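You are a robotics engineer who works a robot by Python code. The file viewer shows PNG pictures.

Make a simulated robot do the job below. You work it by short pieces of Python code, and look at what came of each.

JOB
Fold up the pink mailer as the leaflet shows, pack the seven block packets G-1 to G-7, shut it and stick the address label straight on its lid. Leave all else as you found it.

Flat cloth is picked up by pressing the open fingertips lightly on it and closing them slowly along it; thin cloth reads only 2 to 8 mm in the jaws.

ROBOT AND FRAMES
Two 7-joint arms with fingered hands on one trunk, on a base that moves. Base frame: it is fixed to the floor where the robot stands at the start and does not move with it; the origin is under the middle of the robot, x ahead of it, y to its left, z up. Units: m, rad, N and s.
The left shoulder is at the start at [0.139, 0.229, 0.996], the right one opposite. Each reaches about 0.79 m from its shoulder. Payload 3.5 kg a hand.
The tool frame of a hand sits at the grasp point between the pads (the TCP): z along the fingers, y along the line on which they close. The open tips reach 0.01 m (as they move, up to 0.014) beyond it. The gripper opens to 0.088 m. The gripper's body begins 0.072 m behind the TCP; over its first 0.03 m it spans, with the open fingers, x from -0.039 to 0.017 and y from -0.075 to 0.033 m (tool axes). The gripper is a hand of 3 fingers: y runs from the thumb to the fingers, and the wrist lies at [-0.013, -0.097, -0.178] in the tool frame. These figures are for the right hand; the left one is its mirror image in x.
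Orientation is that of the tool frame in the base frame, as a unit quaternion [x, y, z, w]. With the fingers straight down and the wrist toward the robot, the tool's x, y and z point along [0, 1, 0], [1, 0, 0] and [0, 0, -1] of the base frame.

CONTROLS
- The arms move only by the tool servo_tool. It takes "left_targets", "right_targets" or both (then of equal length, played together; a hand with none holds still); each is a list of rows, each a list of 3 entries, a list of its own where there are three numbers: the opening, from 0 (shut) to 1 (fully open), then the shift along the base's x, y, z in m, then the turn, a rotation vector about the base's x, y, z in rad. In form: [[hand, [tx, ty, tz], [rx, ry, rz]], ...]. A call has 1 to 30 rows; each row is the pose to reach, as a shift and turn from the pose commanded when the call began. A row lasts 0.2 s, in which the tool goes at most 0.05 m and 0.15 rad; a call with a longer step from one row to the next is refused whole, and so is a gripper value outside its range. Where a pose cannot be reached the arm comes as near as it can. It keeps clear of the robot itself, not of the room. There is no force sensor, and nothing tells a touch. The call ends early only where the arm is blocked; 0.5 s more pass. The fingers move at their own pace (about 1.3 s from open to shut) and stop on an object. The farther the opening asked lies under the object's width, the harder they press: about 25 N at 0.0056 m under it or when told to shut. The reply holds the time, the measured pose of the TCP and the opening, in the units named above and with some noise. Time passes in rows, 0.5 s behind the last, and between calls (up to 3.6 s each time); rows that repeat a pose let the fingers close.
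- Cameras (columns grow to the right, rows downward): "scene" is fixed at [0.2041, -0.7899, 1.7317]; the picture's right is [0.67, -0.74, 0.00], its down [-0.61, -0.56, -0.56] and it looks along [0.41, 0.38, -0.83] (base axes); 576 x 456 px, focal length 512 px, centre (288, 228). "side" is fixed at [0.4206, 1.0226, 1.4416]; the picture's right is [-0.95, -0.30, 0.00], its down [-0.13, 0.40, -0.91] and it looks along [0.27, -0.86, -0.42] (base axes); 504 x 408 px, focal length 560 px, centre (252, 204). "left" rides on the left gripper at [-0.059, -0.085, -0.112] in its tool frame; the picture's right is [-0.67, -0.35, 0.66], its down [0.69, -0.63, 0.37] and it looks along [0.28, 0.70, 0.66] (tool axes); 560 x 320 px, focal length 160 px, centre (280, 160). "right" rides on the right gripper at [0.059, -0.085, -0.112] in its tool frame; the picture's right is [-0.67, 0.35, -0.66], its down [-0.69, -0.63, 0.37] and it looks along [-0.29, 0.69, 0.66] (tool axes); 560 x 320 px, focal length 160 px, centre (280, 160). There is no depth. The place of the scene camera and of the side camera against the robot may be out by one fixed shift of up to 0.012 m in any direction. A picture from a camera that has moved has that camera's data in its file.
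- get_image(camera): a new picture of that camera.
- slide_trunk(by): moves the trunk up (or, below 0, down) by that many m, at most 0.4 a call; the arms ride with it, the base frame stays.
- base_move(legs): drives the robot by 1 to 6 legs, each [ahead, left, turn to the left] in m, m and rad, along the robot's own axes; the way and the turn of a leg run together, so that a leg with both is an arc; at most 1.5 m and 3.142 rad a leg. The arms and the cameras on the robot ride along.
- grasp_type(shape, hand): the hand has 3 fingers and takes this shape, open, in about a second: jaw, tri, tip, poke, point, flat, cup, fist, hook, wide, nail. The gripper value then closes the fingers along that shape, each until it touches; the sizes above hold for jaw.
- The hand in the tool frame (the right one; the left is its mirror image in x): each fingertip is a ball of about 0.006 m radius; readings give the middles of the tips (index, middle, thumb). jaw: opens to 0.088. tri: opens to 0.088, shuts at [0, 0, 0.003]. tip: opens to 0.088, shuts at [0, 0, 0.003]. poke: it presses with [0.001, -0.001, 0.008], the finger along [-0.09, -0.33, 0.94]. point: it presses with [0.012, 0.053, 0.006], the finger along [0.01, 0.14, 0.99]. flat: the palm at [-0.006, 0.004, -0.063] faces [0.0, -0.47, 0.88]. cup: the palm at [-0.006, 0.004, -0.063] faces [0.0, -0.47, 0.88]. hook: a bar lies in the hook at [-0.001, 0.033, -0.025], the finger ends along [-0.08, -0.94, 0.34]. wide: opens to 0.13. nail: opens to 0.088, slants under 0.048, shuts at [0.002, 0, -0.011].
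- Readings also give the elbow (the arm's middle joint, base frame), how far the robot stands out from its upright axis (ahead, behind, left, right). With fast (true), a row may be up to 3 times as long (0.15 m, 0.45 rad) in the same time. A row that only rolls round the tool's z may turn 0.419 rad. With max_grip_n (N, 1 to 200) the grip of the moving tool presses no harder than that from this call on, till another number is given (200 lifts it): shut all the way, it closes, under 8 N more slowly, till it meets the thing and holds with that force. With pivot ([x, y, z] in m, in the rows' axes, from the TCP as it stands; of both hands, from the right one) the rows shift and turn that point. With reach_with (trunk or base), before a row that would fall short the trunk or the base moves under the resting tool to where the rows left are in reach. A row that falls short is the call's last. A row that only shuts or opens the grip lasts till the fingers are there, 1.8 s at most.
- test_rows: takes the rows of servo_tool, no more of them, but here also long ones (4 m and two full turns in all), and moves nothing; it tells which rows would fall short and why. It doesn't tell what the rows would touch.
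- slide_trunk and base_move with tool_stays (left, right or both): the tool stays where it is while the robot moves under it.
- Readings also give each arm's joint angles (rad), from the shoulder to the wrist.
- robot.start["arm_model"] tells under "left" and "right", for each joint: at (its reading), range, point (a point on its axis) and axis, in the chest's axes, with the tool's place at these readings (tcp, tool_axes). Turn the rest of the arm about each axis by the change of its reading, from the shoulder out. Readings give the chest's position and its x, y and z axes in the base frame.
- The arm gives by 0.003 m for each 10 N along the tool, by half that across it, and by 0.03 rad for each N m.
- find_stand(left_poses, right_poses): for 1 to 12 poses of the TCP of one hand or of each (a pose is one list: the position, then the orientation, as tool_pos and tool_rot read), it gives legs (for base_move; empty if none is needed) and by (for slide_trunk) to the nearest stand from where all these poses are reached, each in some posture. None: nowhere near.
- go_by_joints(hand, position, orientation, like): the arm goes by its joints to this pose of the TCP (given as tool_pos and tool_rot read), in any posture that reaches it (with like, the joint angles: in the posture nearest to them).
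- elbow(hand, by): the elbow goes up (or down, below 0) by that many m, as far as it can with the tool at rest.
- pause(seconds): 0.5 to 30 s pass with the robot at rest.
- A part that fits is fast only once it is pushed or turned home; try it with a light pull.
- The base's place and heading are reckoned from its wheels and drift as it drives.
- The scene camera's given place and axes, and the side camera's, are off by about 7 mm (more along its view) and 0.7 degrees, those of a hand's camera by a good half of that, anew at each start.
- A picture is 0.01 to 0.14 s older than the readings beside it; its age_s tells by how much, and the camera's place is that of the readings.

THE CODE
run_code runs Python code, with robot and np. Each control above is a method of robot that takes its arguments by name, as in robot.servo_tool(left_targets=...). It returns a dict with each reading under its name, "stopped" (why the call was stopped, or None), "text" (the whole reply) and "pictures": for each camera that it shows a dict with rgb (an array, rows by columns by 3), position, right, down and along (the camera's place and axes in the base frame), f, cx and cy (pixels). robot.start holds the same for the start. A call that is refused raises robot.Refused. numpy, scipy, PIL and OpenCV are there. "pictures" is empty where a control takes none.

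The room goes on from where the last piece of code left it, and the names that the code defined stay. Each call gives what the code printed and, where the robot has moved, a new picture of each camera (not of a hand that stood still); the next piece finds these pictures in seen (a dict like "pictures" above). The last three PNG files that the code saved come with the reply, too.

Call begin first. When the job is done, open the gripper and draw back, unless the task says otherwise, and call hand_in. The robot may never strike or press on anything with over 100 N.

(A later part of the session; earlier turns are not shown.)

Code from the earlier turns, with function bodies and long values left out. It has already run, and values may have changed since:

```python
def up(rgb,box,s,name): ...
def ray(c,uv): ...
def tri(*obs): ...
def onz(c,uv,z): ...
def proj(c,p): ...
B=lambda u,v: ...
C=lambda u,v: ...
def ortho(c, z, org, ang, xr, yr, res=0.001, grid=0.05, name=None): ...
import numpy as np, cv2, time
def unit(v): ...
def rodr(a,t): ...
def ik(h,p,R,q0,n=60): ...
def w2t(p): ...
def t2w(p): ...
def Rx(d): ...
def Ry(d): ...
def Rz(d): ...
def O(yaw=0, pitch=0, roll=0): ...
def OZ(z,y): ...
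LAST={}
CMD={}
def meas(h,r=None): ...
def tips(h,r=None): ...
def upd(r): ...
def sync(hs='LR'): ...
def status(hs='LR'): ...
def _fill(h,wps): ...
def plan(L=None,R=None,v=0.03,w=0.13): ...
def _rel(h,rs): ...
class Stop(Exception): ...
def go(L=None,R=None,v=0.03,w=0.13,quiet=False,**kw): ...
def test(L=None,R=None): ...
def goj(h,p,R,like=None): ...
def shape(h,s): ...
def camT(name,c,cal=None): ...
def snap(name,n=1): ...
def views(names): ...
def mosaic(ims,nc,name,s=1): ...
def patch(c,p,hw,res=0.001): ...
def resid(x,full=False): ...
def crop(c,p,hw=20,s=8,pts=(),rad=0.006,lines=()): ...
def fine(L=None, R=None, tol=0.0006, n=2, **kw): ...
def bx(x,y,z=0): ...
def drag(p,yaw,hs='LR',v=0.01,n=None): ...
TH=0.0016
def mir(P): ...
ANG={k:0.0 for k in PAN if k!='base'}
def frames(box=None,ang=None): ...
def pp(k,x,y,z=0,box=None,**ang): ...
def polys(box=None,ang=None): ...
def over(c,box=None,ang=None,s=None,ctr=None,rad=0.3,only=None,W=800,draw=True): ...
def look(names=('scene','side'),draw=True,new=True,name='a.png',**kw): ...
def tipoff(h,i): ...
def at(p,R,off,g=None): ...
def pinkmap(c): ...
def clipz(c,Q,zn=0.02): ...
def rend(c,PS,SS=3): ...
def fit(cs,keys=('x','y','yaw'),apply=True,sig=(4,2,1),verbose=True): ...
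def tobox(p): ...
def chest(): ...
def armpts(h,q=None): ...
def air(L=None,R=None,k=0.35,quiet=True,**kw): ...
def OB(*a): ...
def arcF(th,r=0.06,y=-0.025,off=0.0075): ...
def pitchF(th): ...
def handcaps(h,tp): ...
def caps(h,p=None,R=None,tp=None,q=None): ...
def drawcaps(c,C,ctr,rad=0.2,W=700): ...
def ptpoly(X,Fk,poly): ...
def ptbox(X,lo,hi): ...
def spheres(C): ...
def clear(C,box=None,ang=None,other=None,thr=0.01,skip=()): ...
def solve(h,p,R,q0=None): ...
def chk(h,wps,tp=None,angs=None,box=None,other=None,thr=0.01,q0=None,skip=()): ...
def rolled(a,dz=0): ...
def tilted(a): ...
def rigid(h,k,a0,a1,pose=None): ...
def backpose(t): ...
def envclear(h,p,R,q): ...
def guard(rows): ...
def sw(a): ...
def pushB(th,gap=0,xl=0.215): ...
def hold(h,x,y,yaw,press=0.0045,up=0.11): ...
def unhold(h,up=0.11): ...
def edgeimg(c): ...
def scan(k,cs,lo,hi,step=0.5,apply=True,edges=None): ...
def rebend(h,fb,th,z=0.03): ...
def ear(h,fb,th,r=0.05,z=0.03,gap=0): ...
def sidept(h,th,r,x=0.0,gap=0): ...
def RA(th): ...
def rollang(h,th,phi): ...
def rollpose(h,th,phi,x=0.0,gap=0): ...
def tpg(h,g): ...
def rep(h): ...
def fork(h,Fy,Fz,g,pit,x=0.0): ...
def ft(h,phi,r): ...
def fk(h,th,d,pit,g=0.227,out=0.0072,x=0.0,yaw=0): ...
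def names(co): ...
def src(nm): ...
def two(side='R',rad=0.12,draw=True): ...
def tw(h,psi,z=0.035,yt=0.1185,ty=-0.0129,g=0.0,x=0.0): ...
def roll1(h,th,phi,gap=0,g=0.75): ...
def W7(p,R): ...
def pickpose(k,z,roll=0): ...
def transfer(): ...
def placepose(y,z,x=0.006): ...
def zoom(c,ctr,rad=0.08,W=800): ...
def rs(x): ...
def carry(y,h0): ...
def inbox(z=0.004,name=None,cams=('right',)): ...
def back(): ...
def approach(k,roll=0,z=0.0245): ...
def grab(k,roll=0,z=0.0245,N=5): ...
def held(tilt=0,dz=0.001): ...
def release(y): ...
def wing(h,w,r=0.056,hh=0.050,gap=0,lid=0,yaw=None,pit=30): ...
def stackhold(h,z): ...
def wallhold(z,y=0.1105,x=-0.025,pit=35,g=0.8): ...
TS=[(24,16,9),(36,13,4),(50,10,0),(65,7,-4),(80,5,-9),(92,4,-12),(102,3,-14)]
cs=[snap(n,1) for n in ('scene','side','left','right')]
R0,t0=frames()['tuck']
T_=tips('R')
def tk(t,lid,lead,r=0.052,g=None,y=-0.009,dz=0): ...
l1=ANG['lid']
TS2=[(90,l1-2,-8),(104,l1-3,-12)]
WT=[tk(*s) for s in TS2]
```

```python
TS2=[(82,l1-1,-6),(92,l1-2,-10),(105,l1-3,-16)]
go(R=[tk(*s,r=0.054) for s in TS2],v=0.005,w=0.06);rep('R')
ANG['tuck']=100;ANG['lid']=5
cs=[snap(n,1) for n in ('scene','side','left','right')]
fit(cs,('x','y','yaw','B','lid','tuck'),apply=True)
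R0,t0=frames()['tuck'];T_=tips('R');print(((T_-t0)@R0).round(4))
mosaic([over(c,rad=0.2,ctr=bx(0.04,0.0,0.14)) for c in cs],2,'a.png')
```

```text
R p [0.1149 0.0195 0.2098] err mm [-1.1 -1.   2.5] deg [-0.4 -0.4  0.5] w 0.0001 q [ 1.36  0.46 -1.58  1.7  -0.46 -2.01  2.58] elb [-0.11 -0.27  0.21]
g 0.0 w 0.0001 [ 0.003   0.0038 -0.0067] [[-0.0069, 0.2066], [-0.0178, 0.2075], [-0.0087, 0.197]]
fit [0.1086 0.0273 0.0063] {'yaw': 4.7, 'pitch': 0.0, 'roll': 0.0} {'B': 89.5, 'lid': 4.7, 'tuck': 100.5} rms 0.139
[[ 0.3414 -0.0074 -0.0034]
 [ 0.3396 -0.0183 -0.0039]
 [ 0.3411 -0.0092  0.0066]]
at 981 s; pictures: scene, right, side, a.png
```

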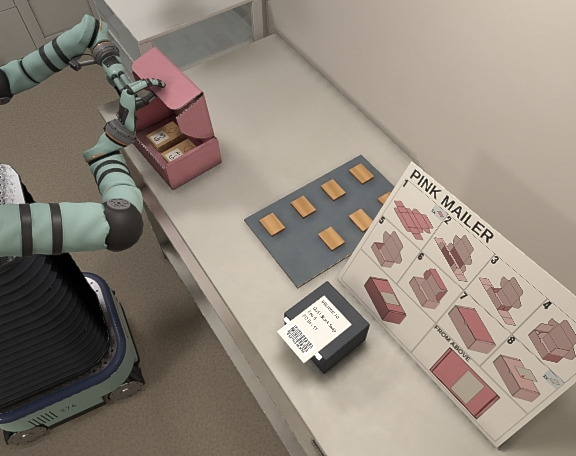

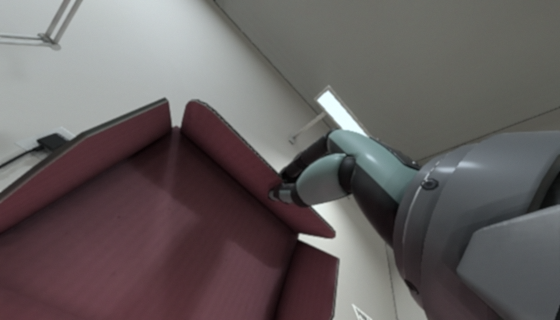

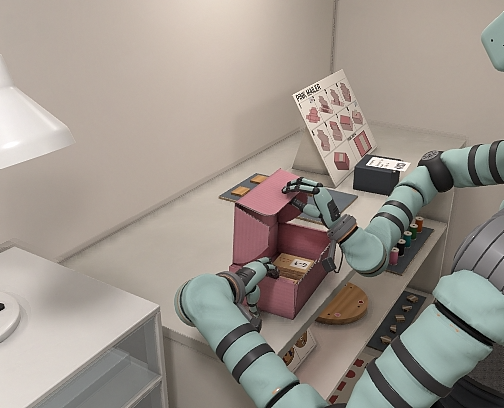

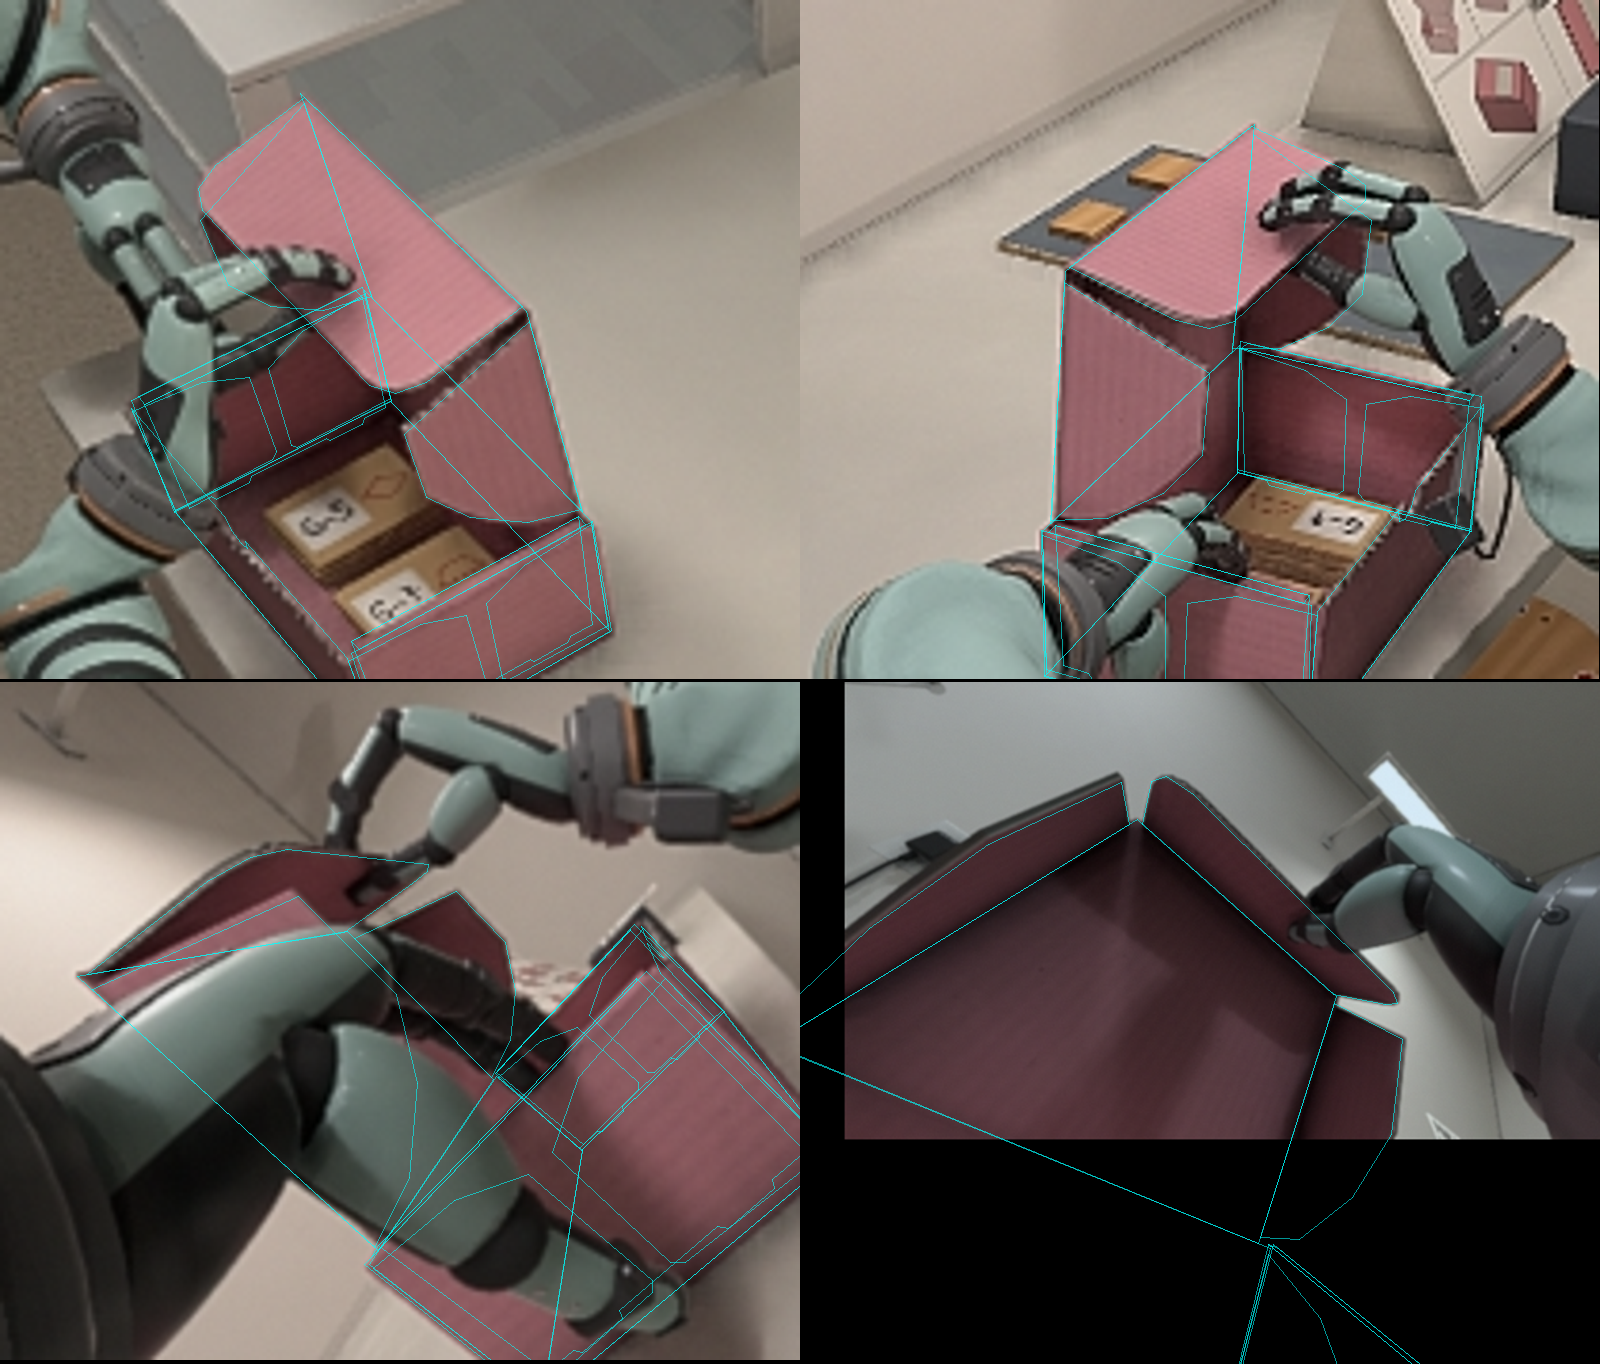

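```python
go(R=[tk(*s,r=0.054) for s in ((92,5,-10),(80,5,-6),(70,5,-2))],v=0.006,w=0.07,quiet=True)
w=tk(70,5,-2,r=0.054)
go(R=[(w[0],w[1],g_) for g_ in (0.15,0.3,0.45,0.45)],quiet=True)
go(R=[tk(68,5,0,r=0.054,dz=0.05,g=0.45)],v=0.012,quiet=True)
air(R=[(bx(-0.08,-0.01,0.28),OB(0,35),0.7)],quiet=False)
ANG['tuck']=65
cs=[snap(n,2) for n in ('scene','side','left','right')]
fit(cs,('x','y','yaw','B','lid','tuck','WL','WR'),apply=True)
scan('F',cs,80,95,apply=False)
print(tobox(tips('L')).round(4))
mosaic([over(c,rad=0.2,ctr=bx(0.02,0.0,0.14)) for c in cs],2,'a.png')
```

```text
R p [0.0289 0.0102 0.2871] err mm [-0.8 -0.6  0.8] deg [0.1 0.1 0.5] w 0.0615 q [ 1.33  0.37 -0.74  2.29  1.1  -2.51  2.  ] elb [-0.11 -0.25  0.21]
fit [0.1089 0.0263 0.0063] {'yaw': 4.6, 'pitch': 0.0, 'roll': 0.0} {'B': 90.5, 'lid': 3.2, 'tuck': 66.3, 'WL': 95.9, 'WR': 97.7} rms 0.139
F [('scene', 88.0, 0.009), ('side', 88.0, 0.012), ('left', 88.0, 0.014), ('right', 87.5, 0.01)] -> 87.5
[[-0.0333  0.1129  0.086 ]
 [-0.0186  0.1125  0.0855]
 [-0.0246  0.1813  0.0383]]
at 989 s; pictures: scene, right, side, a.png
```

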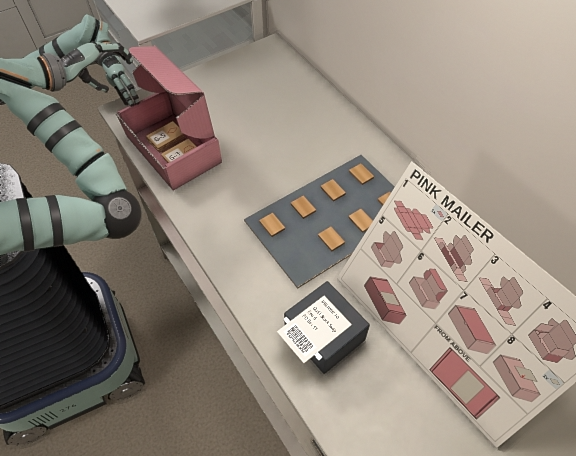

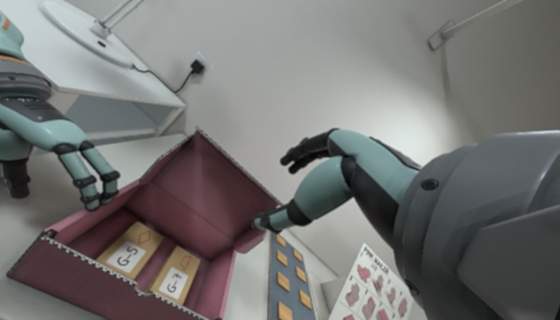

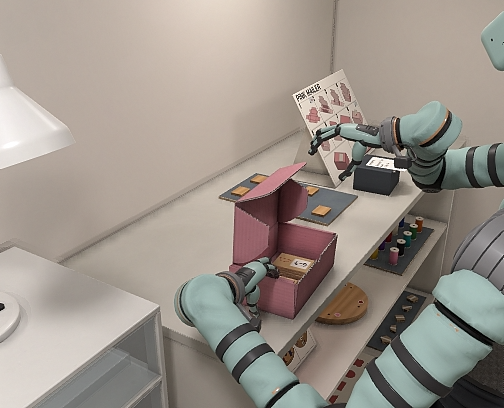

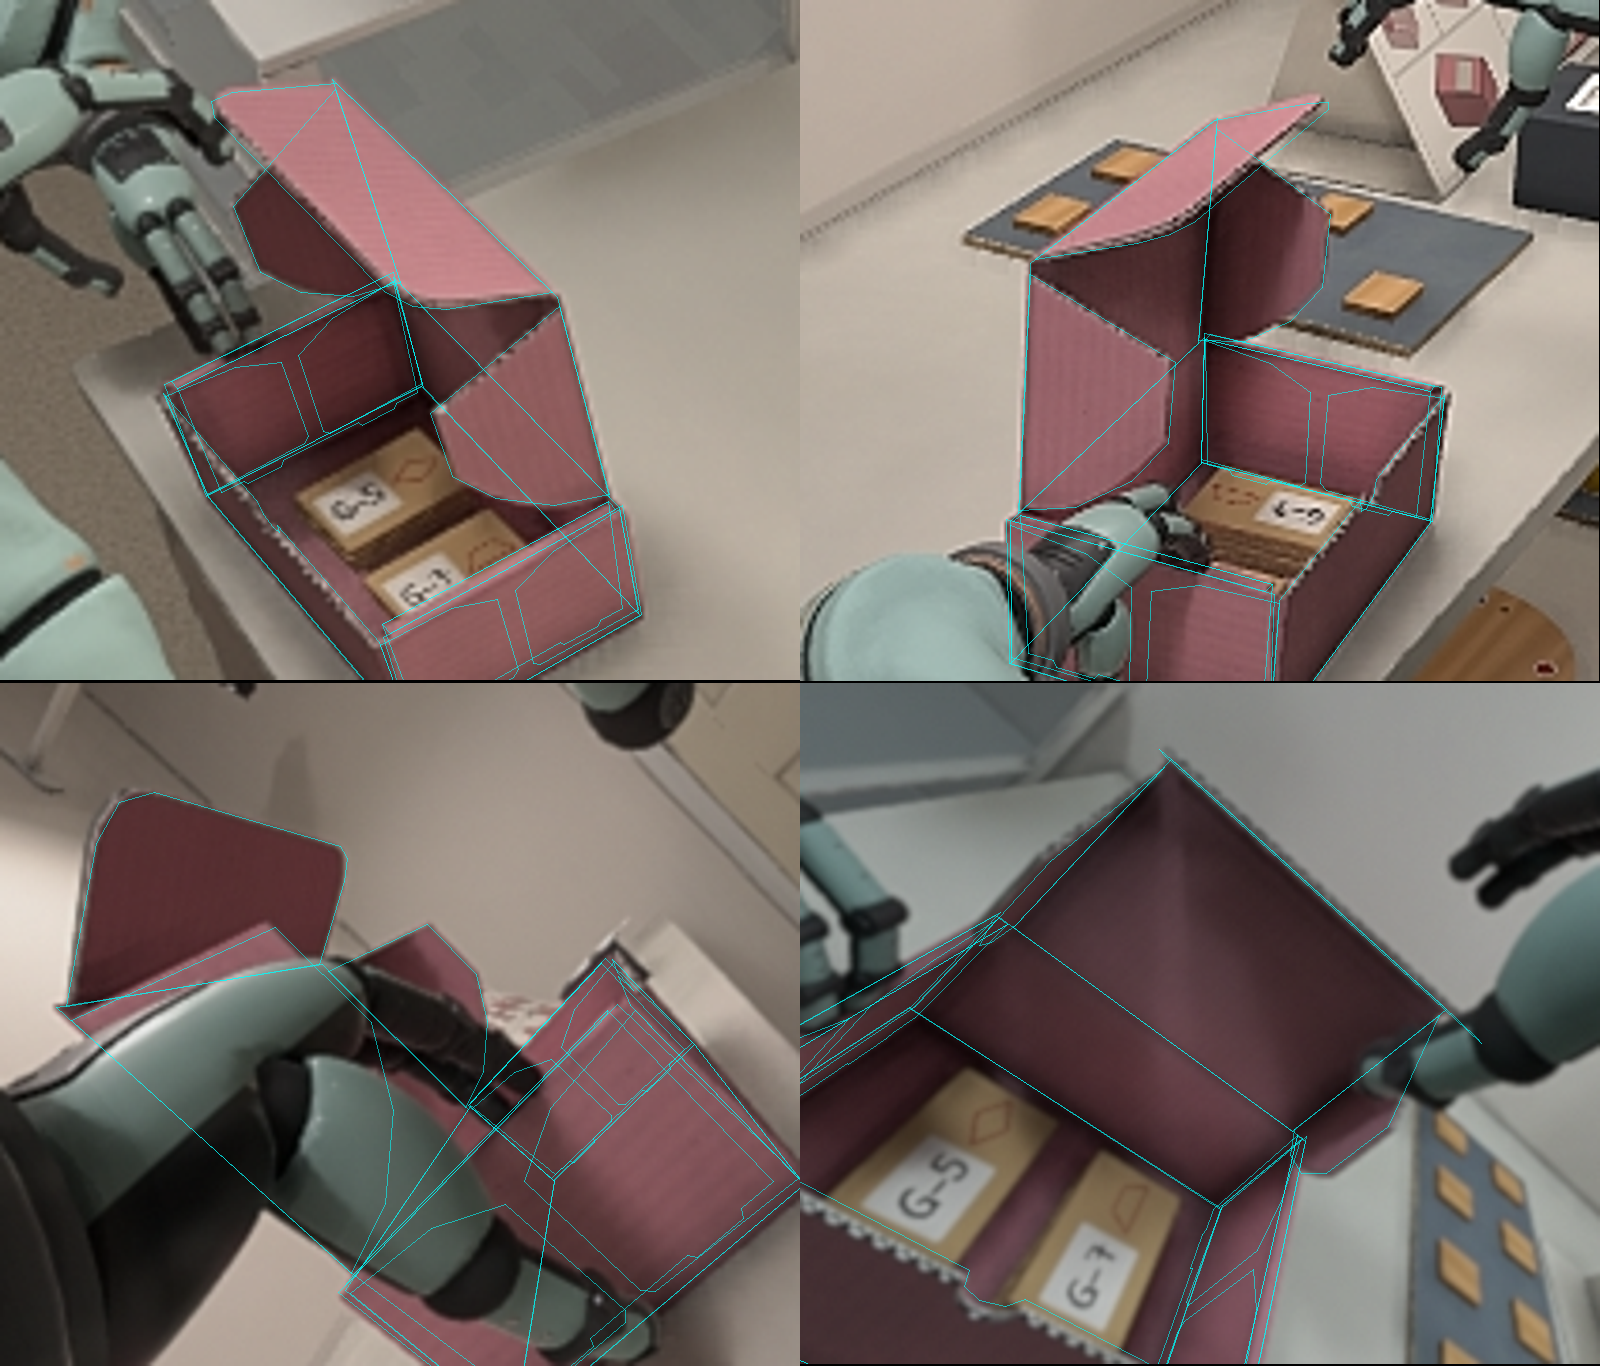

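```python
from scipy.optimize import brentq
ANG['B']=90;ANG['lid']=3.7;ANG['tuck']=65;ANG['F']=88;ANG['WL']=95;ANG['WR']=96
GF=0.83;DF=0.012+0.088*GF;YF=0.03
def cfork(l,t,r=None,pit=None,gap=0,zt=None,out=0):
    th=lambda r: tobox(pp('tuck',0.287+r,YF,-(TH+0.0062+gap),lid=l,tuck=t))
    if zt is not None: r=brentq(lambda r: th(r)[2]-zt,-0.03,0.09)
    T_=th(r)+[-out,0,0];a=None
    if pit is None:
        fp=lambda a: tobox(pp('lid',0.287-a,YF,-(TH+0.0062),lid=l))
        a=brentq(lambda a: np.linalg.norm(fp(a)-T_)-DF,0.0,0.134);d=fp(a)-T_;pit=np.degrees(np.arctan2(d[2],d[0]))
    tip=tobox(pp('tuck',0.362,YF,-TH,lid=l,tuck=t))
    cfork.info='l %.0f t %.0f r %.3f a %s pit %.0f thumb %s tip %s'%(l,t,r,None if a is None else round(a,3),pit,T_[[0,2]].round(4),tip[[0,2]].round(4))
    return at(bx(*T_),OB(0,pit),[0,-DF/2,0.0025],GF)
CS=[dict(l=3.7,t=65,r=0.047,pit=0,gap=0.012),dict(l=3.7,t=65,r=0.047,pit=0),dict(l=10,t=68,r=0.047,pit=-1),dict(l=20,t=72,r=0.048,pit=-2),dict(l=30,t=76,r=0.049,pit=-3),dict(l=40,t=80,r=0.05),dict(l=43,t=90,r=0.05),dict(l=46,t=100,r=0.05),dict(l=49,t=108,r=0.05),dict(l=54,t=109,r=0.05),dict(l=58,t=109,r=0.05),dict(l=62,t=108,r=0.05),dict(l=66,t=106,zt=0.092),dict(l=70,t=104,zt=0.092),dict(l=75,t=100,zt=0.092)]
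WC=[]
for s in CS: WC.append(cfork(**s));print(cfork.info)
pre=[(bx(-0.03,YF,0.30),OB(0,12),GF),(WC[0][0]+[0,0,0.025],WC[0][1],GF)]
test(R=pre+WC)
q=chk('R',pre+WC,tp=tpg('R',GF),angs=[{}]*2+[{'lid':s['l'],'tuck':s['t']} for s in CS],thr=0.012,other=caps('L',q=LAST['left_joint angles']))
```

```text
l 4 t 65 r 0.047 a None pit 0 thumb [0.0241 0.2527] tip [-0.0086  0.246 ]
l 4 t 65 r 0.047 a None pit 0 thumb [0.0198 0.2416] tip [-0.0086  0.246 ]
l 10 t 68 r 0.047 a None pit -1 thumb [0.0015 0.2328] tip [-0.0271  0.2326]
l 20 t 72 r 0.048 a None pit -2 thumb [-0.0253  0.2154] tip [-0.052   0.2083]
l 30 t 76 r 0.049 a None pit -3 thumb [-0.0478  0.1933] tip [-0.071   0.1801]
l 40 t 80 r 0.050 a 0.048 pit -9 thumb [-0.0651  0.1674] tip [-0.0837  0.1496]
l 43 t 90 r 0.050 a 0.055 pit -4 thumb [-0.0651  0.1526] tip [-0.0792  0.131 ]
l 46 t 100 r 0.050 a 0.063 pit -1 thumb [-0.0628  0.1389] tip [-0.0716  0.1147]
l 49 t 108 r 0.050 a 0.07 pit 2 thumb [-0.0599  0.1277] tip [-0.0639  0.1023]
l 54 t 109 r 0.050 a 0.071 pit 7 thumb [-0.0626  0.1159] tip [-0.064   0.0902]
l 58 t 109 r 0.050 a 0.071 pit 11 thumb [-0.0647  0.1066] tip [-0.0643  0.0809]
l 62 t 108 r 0.050 a 0.07 pit 15 thumb [-0.0669  0.0975] tip [-0.0652  0.0718]
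l 66 t 106 r 0.046 a 0.071 pit 16 thumb [-0.0689  0.092 ] tip [-0.0668  0.0628]
l 70 t 104 r 0.037 a 0.073 pit 12 thumb [-0.0699  0.092 ] tip [-0.0677  0.0536]
l 75 t 100 r 0.025 a 0.075 pit 9 thumb [-0.0719  0.092 ] tip [-0.07    0.0421]
every row is in reach
right fingertips at the last pose, as now bent (base frame): [[0.682, 0.06, 0.886], [0.68, 0.046, 0.886], [0.61, 0.067, 0.874]]
0  [ 1.5  0.1 -0.5  1.8  1.5 -2.7  2. ] 
1  [ 1.7  0.1 -0.4  1.1  1.2 -2.2  1.4] 
2  [ 1.6  0.1 -0.5  1.1  1.2 -2.1  1.4] 
3  [ 1.6  0.1 -0.5  1.2  1.2 -2.1  1.4] tuck/tip2 0
4  [ 1.5  0.1 -0.5  1.3  1.2 -2.2  1.5] tuck/tip2 0
5  [ 1.5  0.  -0.5  1.4  1.3 -2.4  1.6] tuck/tip2 0
6  [ 1.4  0.  -0.5  1.5  1.3 -2.5  1.7] tuck/tip2 0
7  [ 1.3  0.  -0.5  1.5  1.4 -2.6  1.8] lid/tip1 -0, tuck/tip2 0
8  [ 1.2  0.  -0.5  1.6  1.2 -2.4  1.7] lid/tip1 -0, tuck/tip2 0
9  [ 1.2  0.1 -0.6  1.6  1.1 -2.3  1.6] lid/tip1 -0, tuck/tip2 -0
10  [ 1.2  0.1 -0.6  1.7  1.1 -2.3  1.6] lid/tip1 -0, tuck/tip2 -0
11  [ 1.1  0.1 -0.7  1.7  0.9 -2.2  1.6] lid/tip1 -0, tuck/tip2 -0
12  [ 1.1  0.2 -0.7  1.8  0.9 -2.1  1.6] lid/tip1 -0, tuck/tip2 -0
13  [ 1.1  0.2 -0.8  1.8  0.8 -2.   1.6] lid/tip1 -0, tuck/tip2 -0
14  [ 1.1  0.2 -0.8  1.9  0.7 -2.   1.6] F/tip2 6, lid/tip1 -0, tuck/tip2 -0
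15  [ 1.1  0.2 -0.8  1.8  0.8 -2.1  1.6] F/tip2 6, lid/tip1 -0, tuck/tip2 -0
16  [ 1.1  0.1 -0.8  1.8  0.9 -2.1  1.6] F/tip2 6, lid/tip1 -0, tuck/tip2 -0
at 989 s; pictures: scene, side
```

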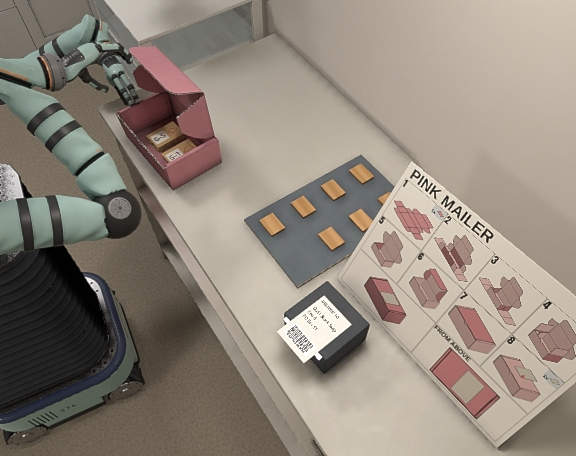

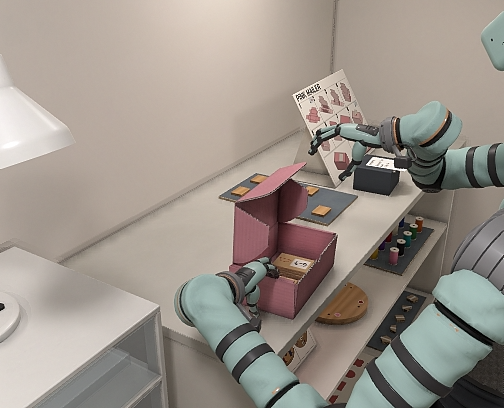

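```python
p,R_,_=CMD['R'];go(R=[(p,R_,GF)]*2,quiet=True,max_grip_n=200)
air(R=pre,k=0.5,quiet=False);print(LAST['right_fingertips'])
air(R=WC[0],k=0.5,v=0.012,quiet=False)
go(R=WC[1:5],v=0.008,w=0.06);rep('R')
ANG['lid']=30;ANG['tuck']=76
cs=[snap(n,1) for n in ('scene','side','left','right')]
fit(cs,('x','y','yaw','lid','tuck'),apply=False)
mosaic([over(c,rad=0.18,ctr=bx(0.0,0.0,0.12)) for c in cs],2,'a.png')
```

```text
R p [0.1722 0.0609 0.286 ] err mm [-0.7 -0.6 -0.5] deg [ 0.  -0.2 -0. ] w 0.0736 q [ 1.75  0.18 -0.62  1.12  1.36 -2.07  1.47] elb [-0.08 -0.16  0.33]
[[0.0051, 0.0427, 0.0031], [-0.0086, 0.042, 0.003], [0.0002, -0.0422, 0.0028]]
R p [0.1723 0.0626 0.261 ] err mm [-0.5  1.1 -0.5] deg [-0.1 -0.2  0.1] w 0.0736 q [ 1.7   0.18 -0.65  1.15  1.33 -2.04  1.47] elb [-0.08 -0.16  0.31]
R p [0.1038 0.0567 0.2007] err mm [2.5 0.9 0.9] deg [ 0.1 -0.2 -0. ] w 0.0701 q [ 1.54  0.28 -0.78  1.55  1.49 -2.2   1.79] elb [-0.09 -0.21  0.26]
g 0.83 w 0.0701 [ 0.0427  0.042  -0.0434] [[0.0358, 0.1893], [0.0221, 0.1894], [0.0308, 0.1943]]
fit [0.1085 0.0263 0.0063] {'yaw': 4.7, 'pitch': 0.0, 'roll': 0.0} {'lid': 27.3, 'tuck': 76.9} rms 0.13
at 997 s; pictures: scene, right, side, a.png
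```

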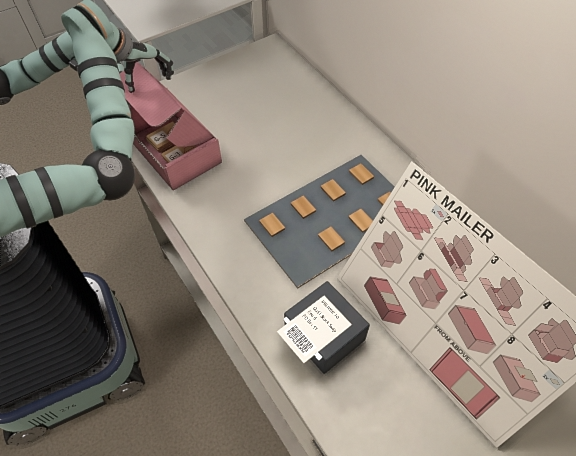

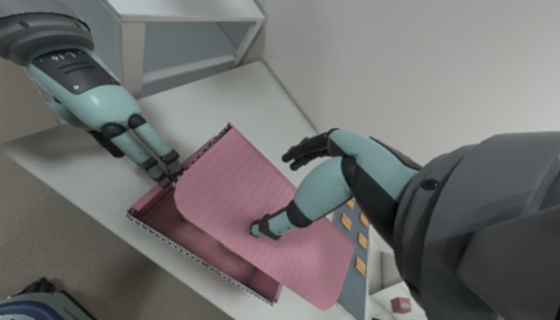

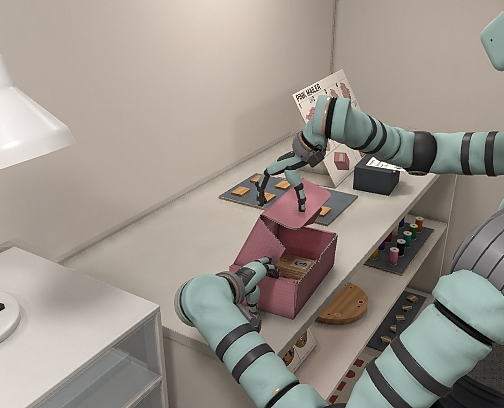

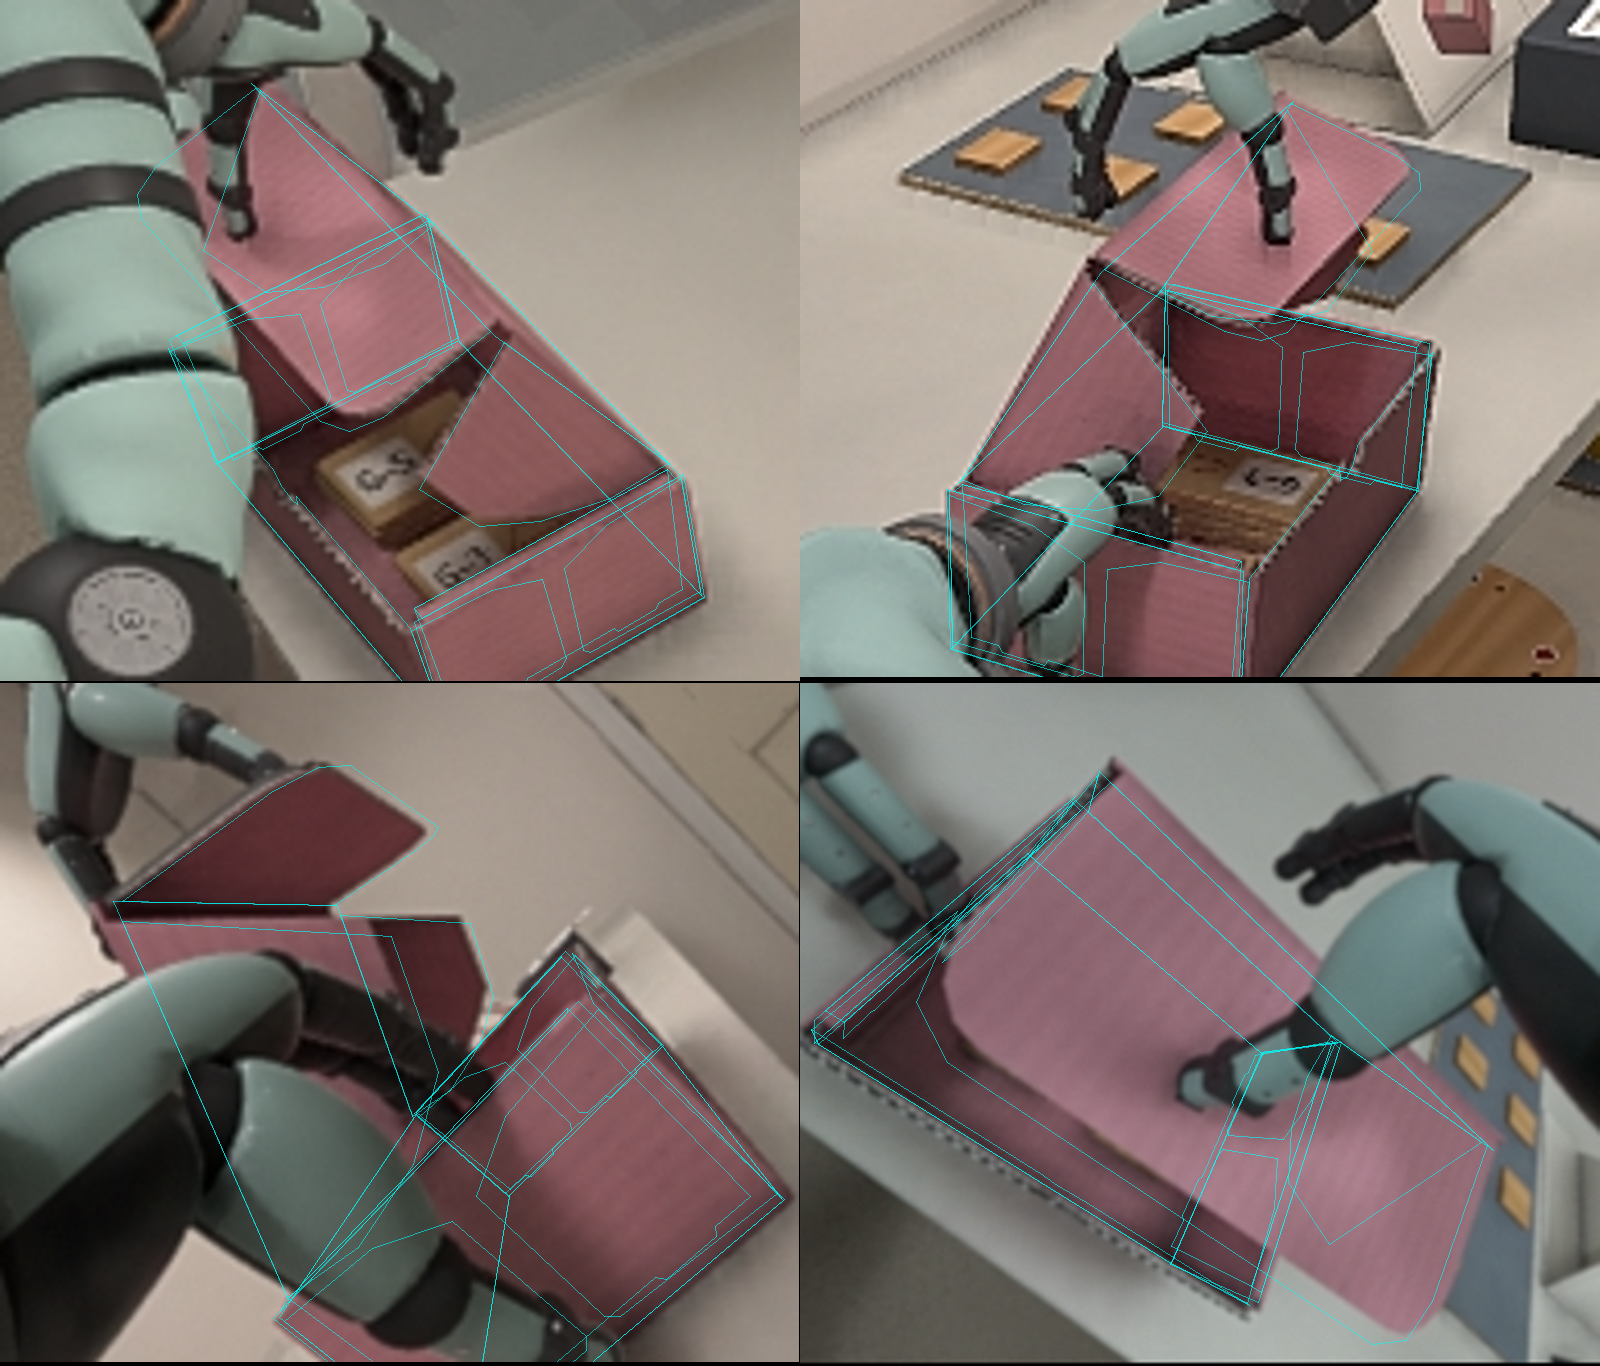

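```python
go(R=WC[5:9],v=0.006,w=0.05);rep('R')
ANG['lid']=49;ANG['tuck']=106
cs=[snap(n,2) for n in ('scene','side','left','right')]
fit(cs,('x','y','yaw','B','lid','tuck'),apply=True)
print(tobox(pp('tuck',0.362,0,-TH)),tobox(tips('R')).round(4))
mosaic([over(c,rad=0.15,ctr=bx(-0.02,0.0,0.11)) for c in cs],2,'a.png')
```

```text
R p [0.089  0.0552 0.1391] err mm [-0.1  0.4  1.3] deg [-0.2  0.3  0.3] w 0.0722 q [ 1.38  0.3  -0.88  1.69  1.27 -2.09  1.8 ] elb [-0.1  -0.23  0.22]
g 0.83 w 0.0722 [ 0.0427  0.042  -0.0444] [[0.0357, 0.1308], [0.022, 0.1309], [0.03, 0.1304]]
fit [0.1075 0.0277 0.0063] {'yaw': 4.8, 'pitch': 0.0, 'roll': 0.0} {'B': 91.4, 'lid': 46.5, 'tuck': 106.0} rms 0.141
[-0.0679 -0.      0.106 ] [[ 0.0266  0.0341  0.1308]
 [ 0.026   0.0204  0.1309]
 [-0.0605  0.0287  0.1304]]
at 1000 s; pictures: scene, right, side, a.png
```

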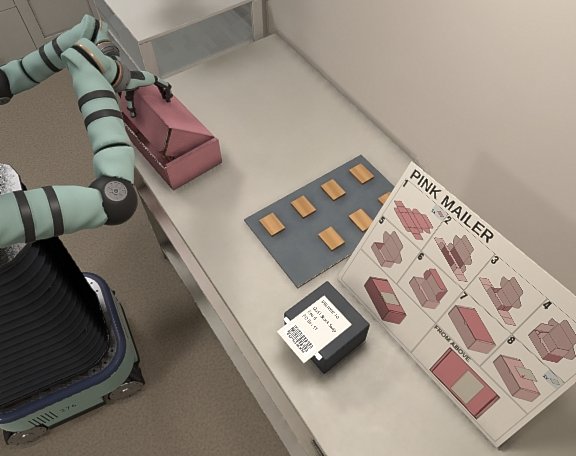

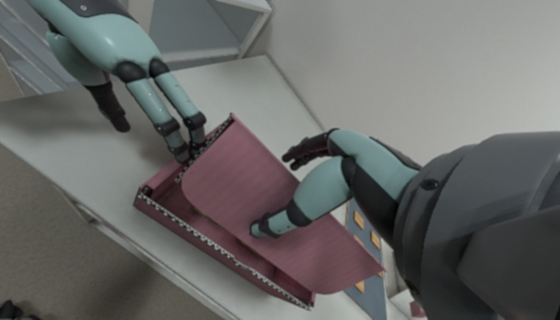

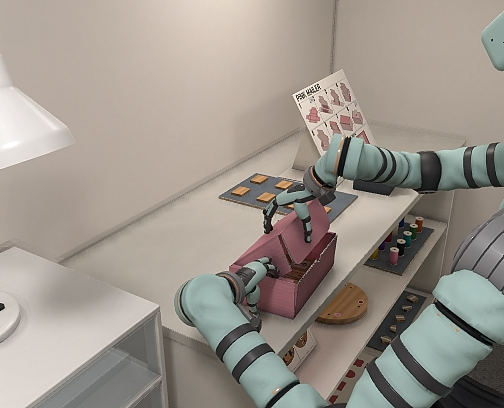

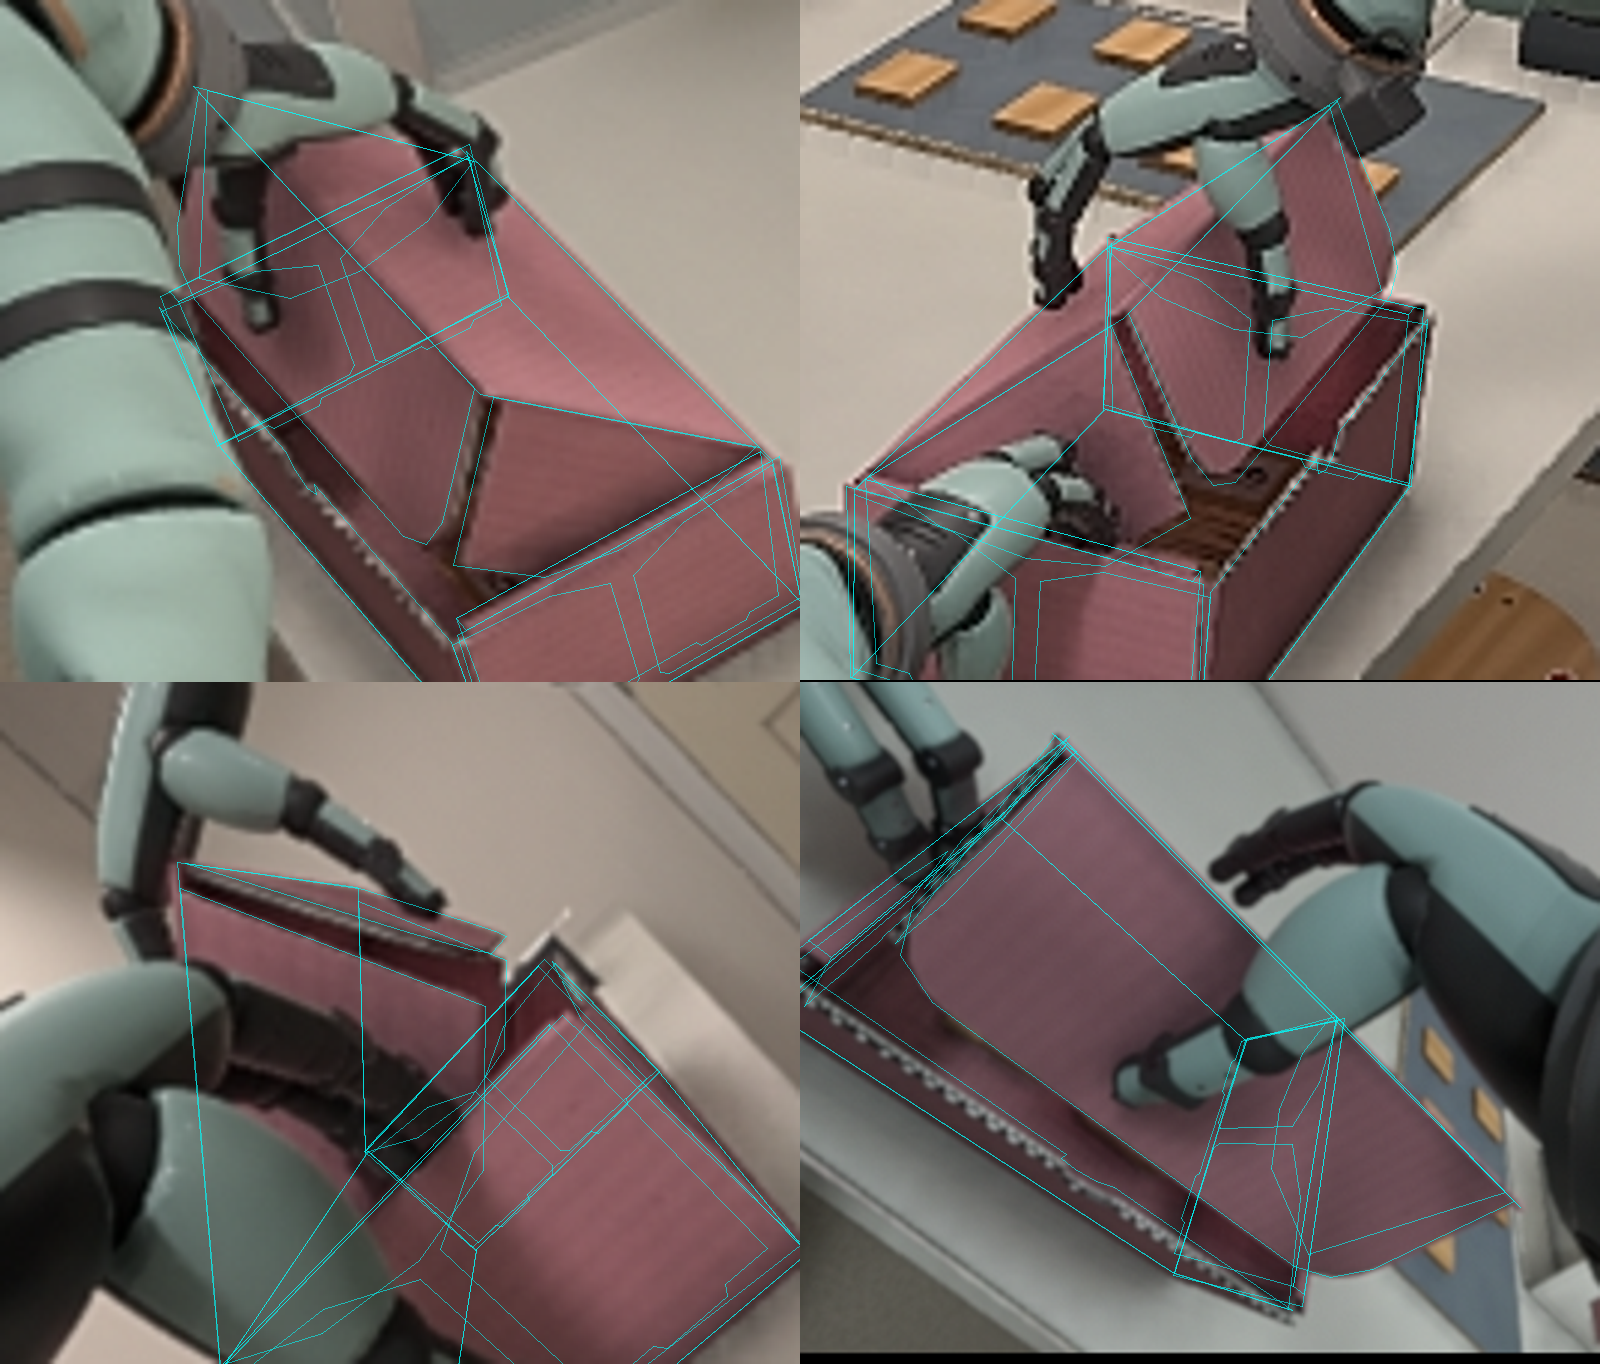

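```python
go(R=WC[9:11],v=0.005,w=0.05);rep('R')
ANG['lid']=55.5;ANG['tuck']=107
cs=[snap(n,2) for n in ('scene','side','left','right')]
fit(cs,('lid','tuck'),apply=True)
print(tobox(pp('tuck',0.362,0,-TH)),tobox(tips('R')).round(4))
mosaic([over(c,rad=0.13,ctr=bx(-0.06,0.0,0.09),draw=False) for c in cs],2,'a.png')
```

```text
R p [0.0842 0.054  0.1236] err mm [ 1.  -0.2  0.4] deg [-0.   0.1  0. ] w 0.0729 q [ 1.31  0.32 -0.96  1.81  1.04 -2.02  1.84] elb [-0.11 -0.23  0.2 ]
g 0.83 w 0.0729 [ 0.0427  0.042  -0.0431] [[0.0332, 0.1221], [0.0195, 0.122], [0.028, 0.1061]]
fit [0.1075 0.0277 0.0063] {'yaw': 4.8, 'pitch': 0.0, 'roll': 0.0} {'lid': 55.1, 'tuck': 109.8} rms 0.134
[-0.0653 -0.      0.0841] [[ 0.0216  0.0332  0.1221]
 [ 0.0208  0.0195  0.122 ]
 [-0.0627  0.028   0.1061]]
at 1001 s; pictures: scene, right, side, a.png
```

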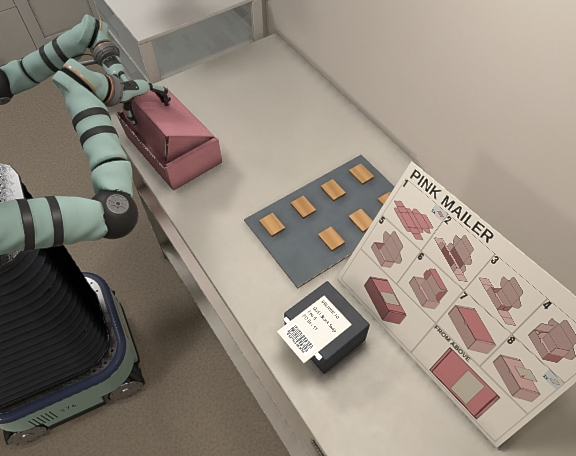

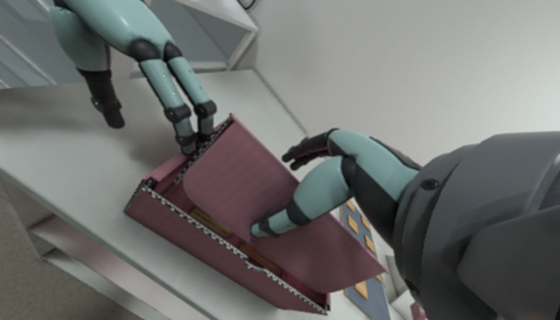

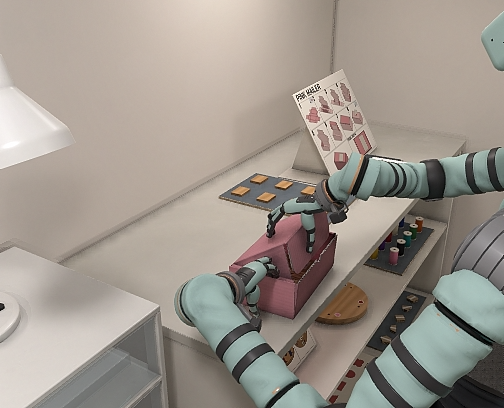

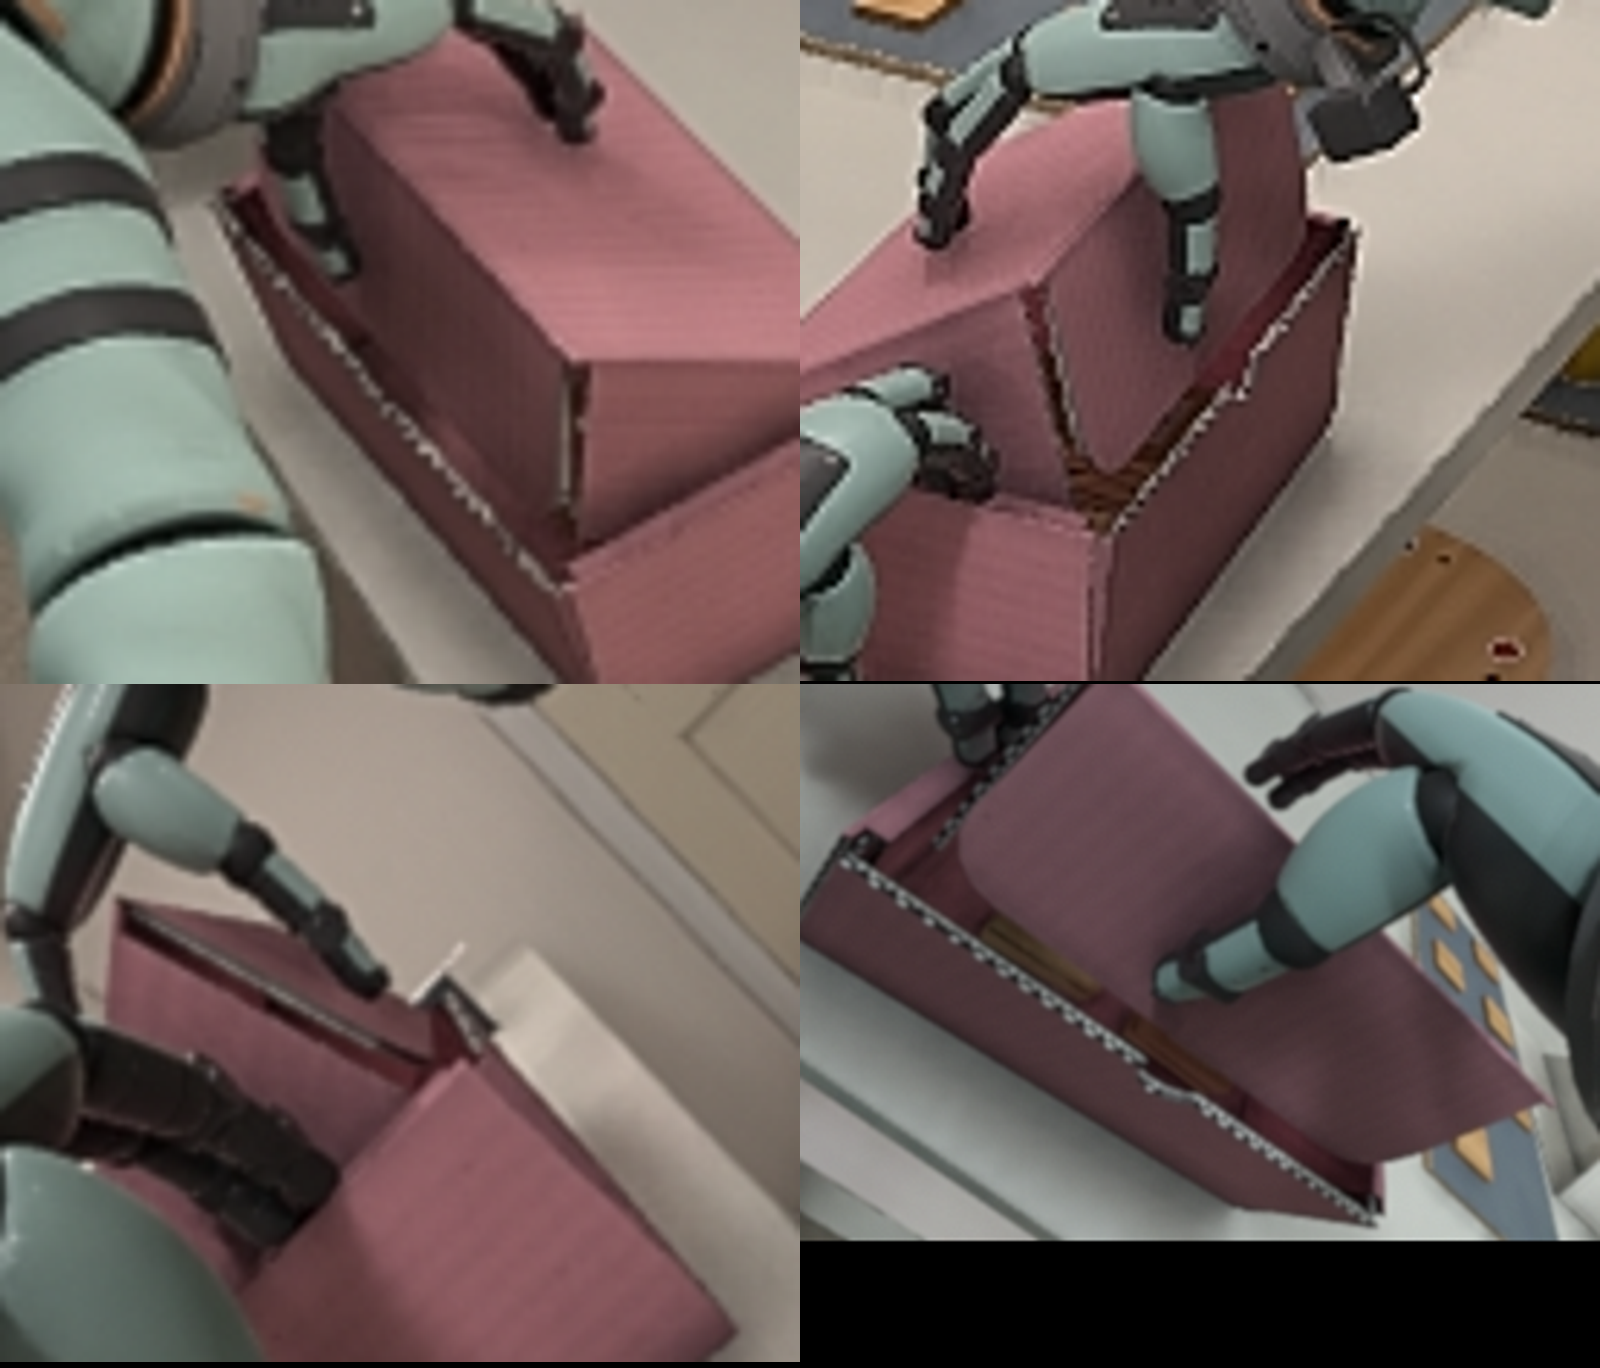

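```python
go(R=WC[11:15],v=0.005,w=0.05);rep('R')
ANG['lid']=72.5;ANG['tuck']=101
cs=[snap(n,2) for n in ('scene','side','left','right')]
fit(cs,('B','lid'),apply=False)
print(tobox(tips('R')).round(4),tobox(tips('L')).round(4))
mosaic([over(c,rad=0.15,ctr=bx(-0.03,0.0,0.08),draw=False) for c in cs],2,'a.png')
```

```text
R p [0.0769 0.0532 0.1109] err mm [ 0.6 -0.5  3.7] deg [ 0.1 -0.4  0. ] w 0.0753 q [ 1.28  0.32 -0.97  1.82  1.03 -2.02  1.84] elb [-0.12 -0.24  0.19]
g 0.83 w 0.0753 [ 0.0431  0.0442 -0.0431] [[0.033, 0.1072], [0.0193, 0.1085], [0.0278, 0.0944]]
fit [0.1075 0.0277 0.0063] {'yaw': 4.8, 'pitch': 0.0, 'roll': 0.0} {'B': 90.6, 'lid': 67.0} rms 0.133
[[ 0.0149  0.033   0.1072]
 [ 0.0158  0.0193  0.1085]
 [-0.0703  0.0278  0.0944]] [[-0.0317  0.1117  0.0858]
 [-0.0181  0.1112  0.0854]
 [-0.0227  0.1801  0.0381]]
at 1003 s; pictures: scene, right, side, a.png
```

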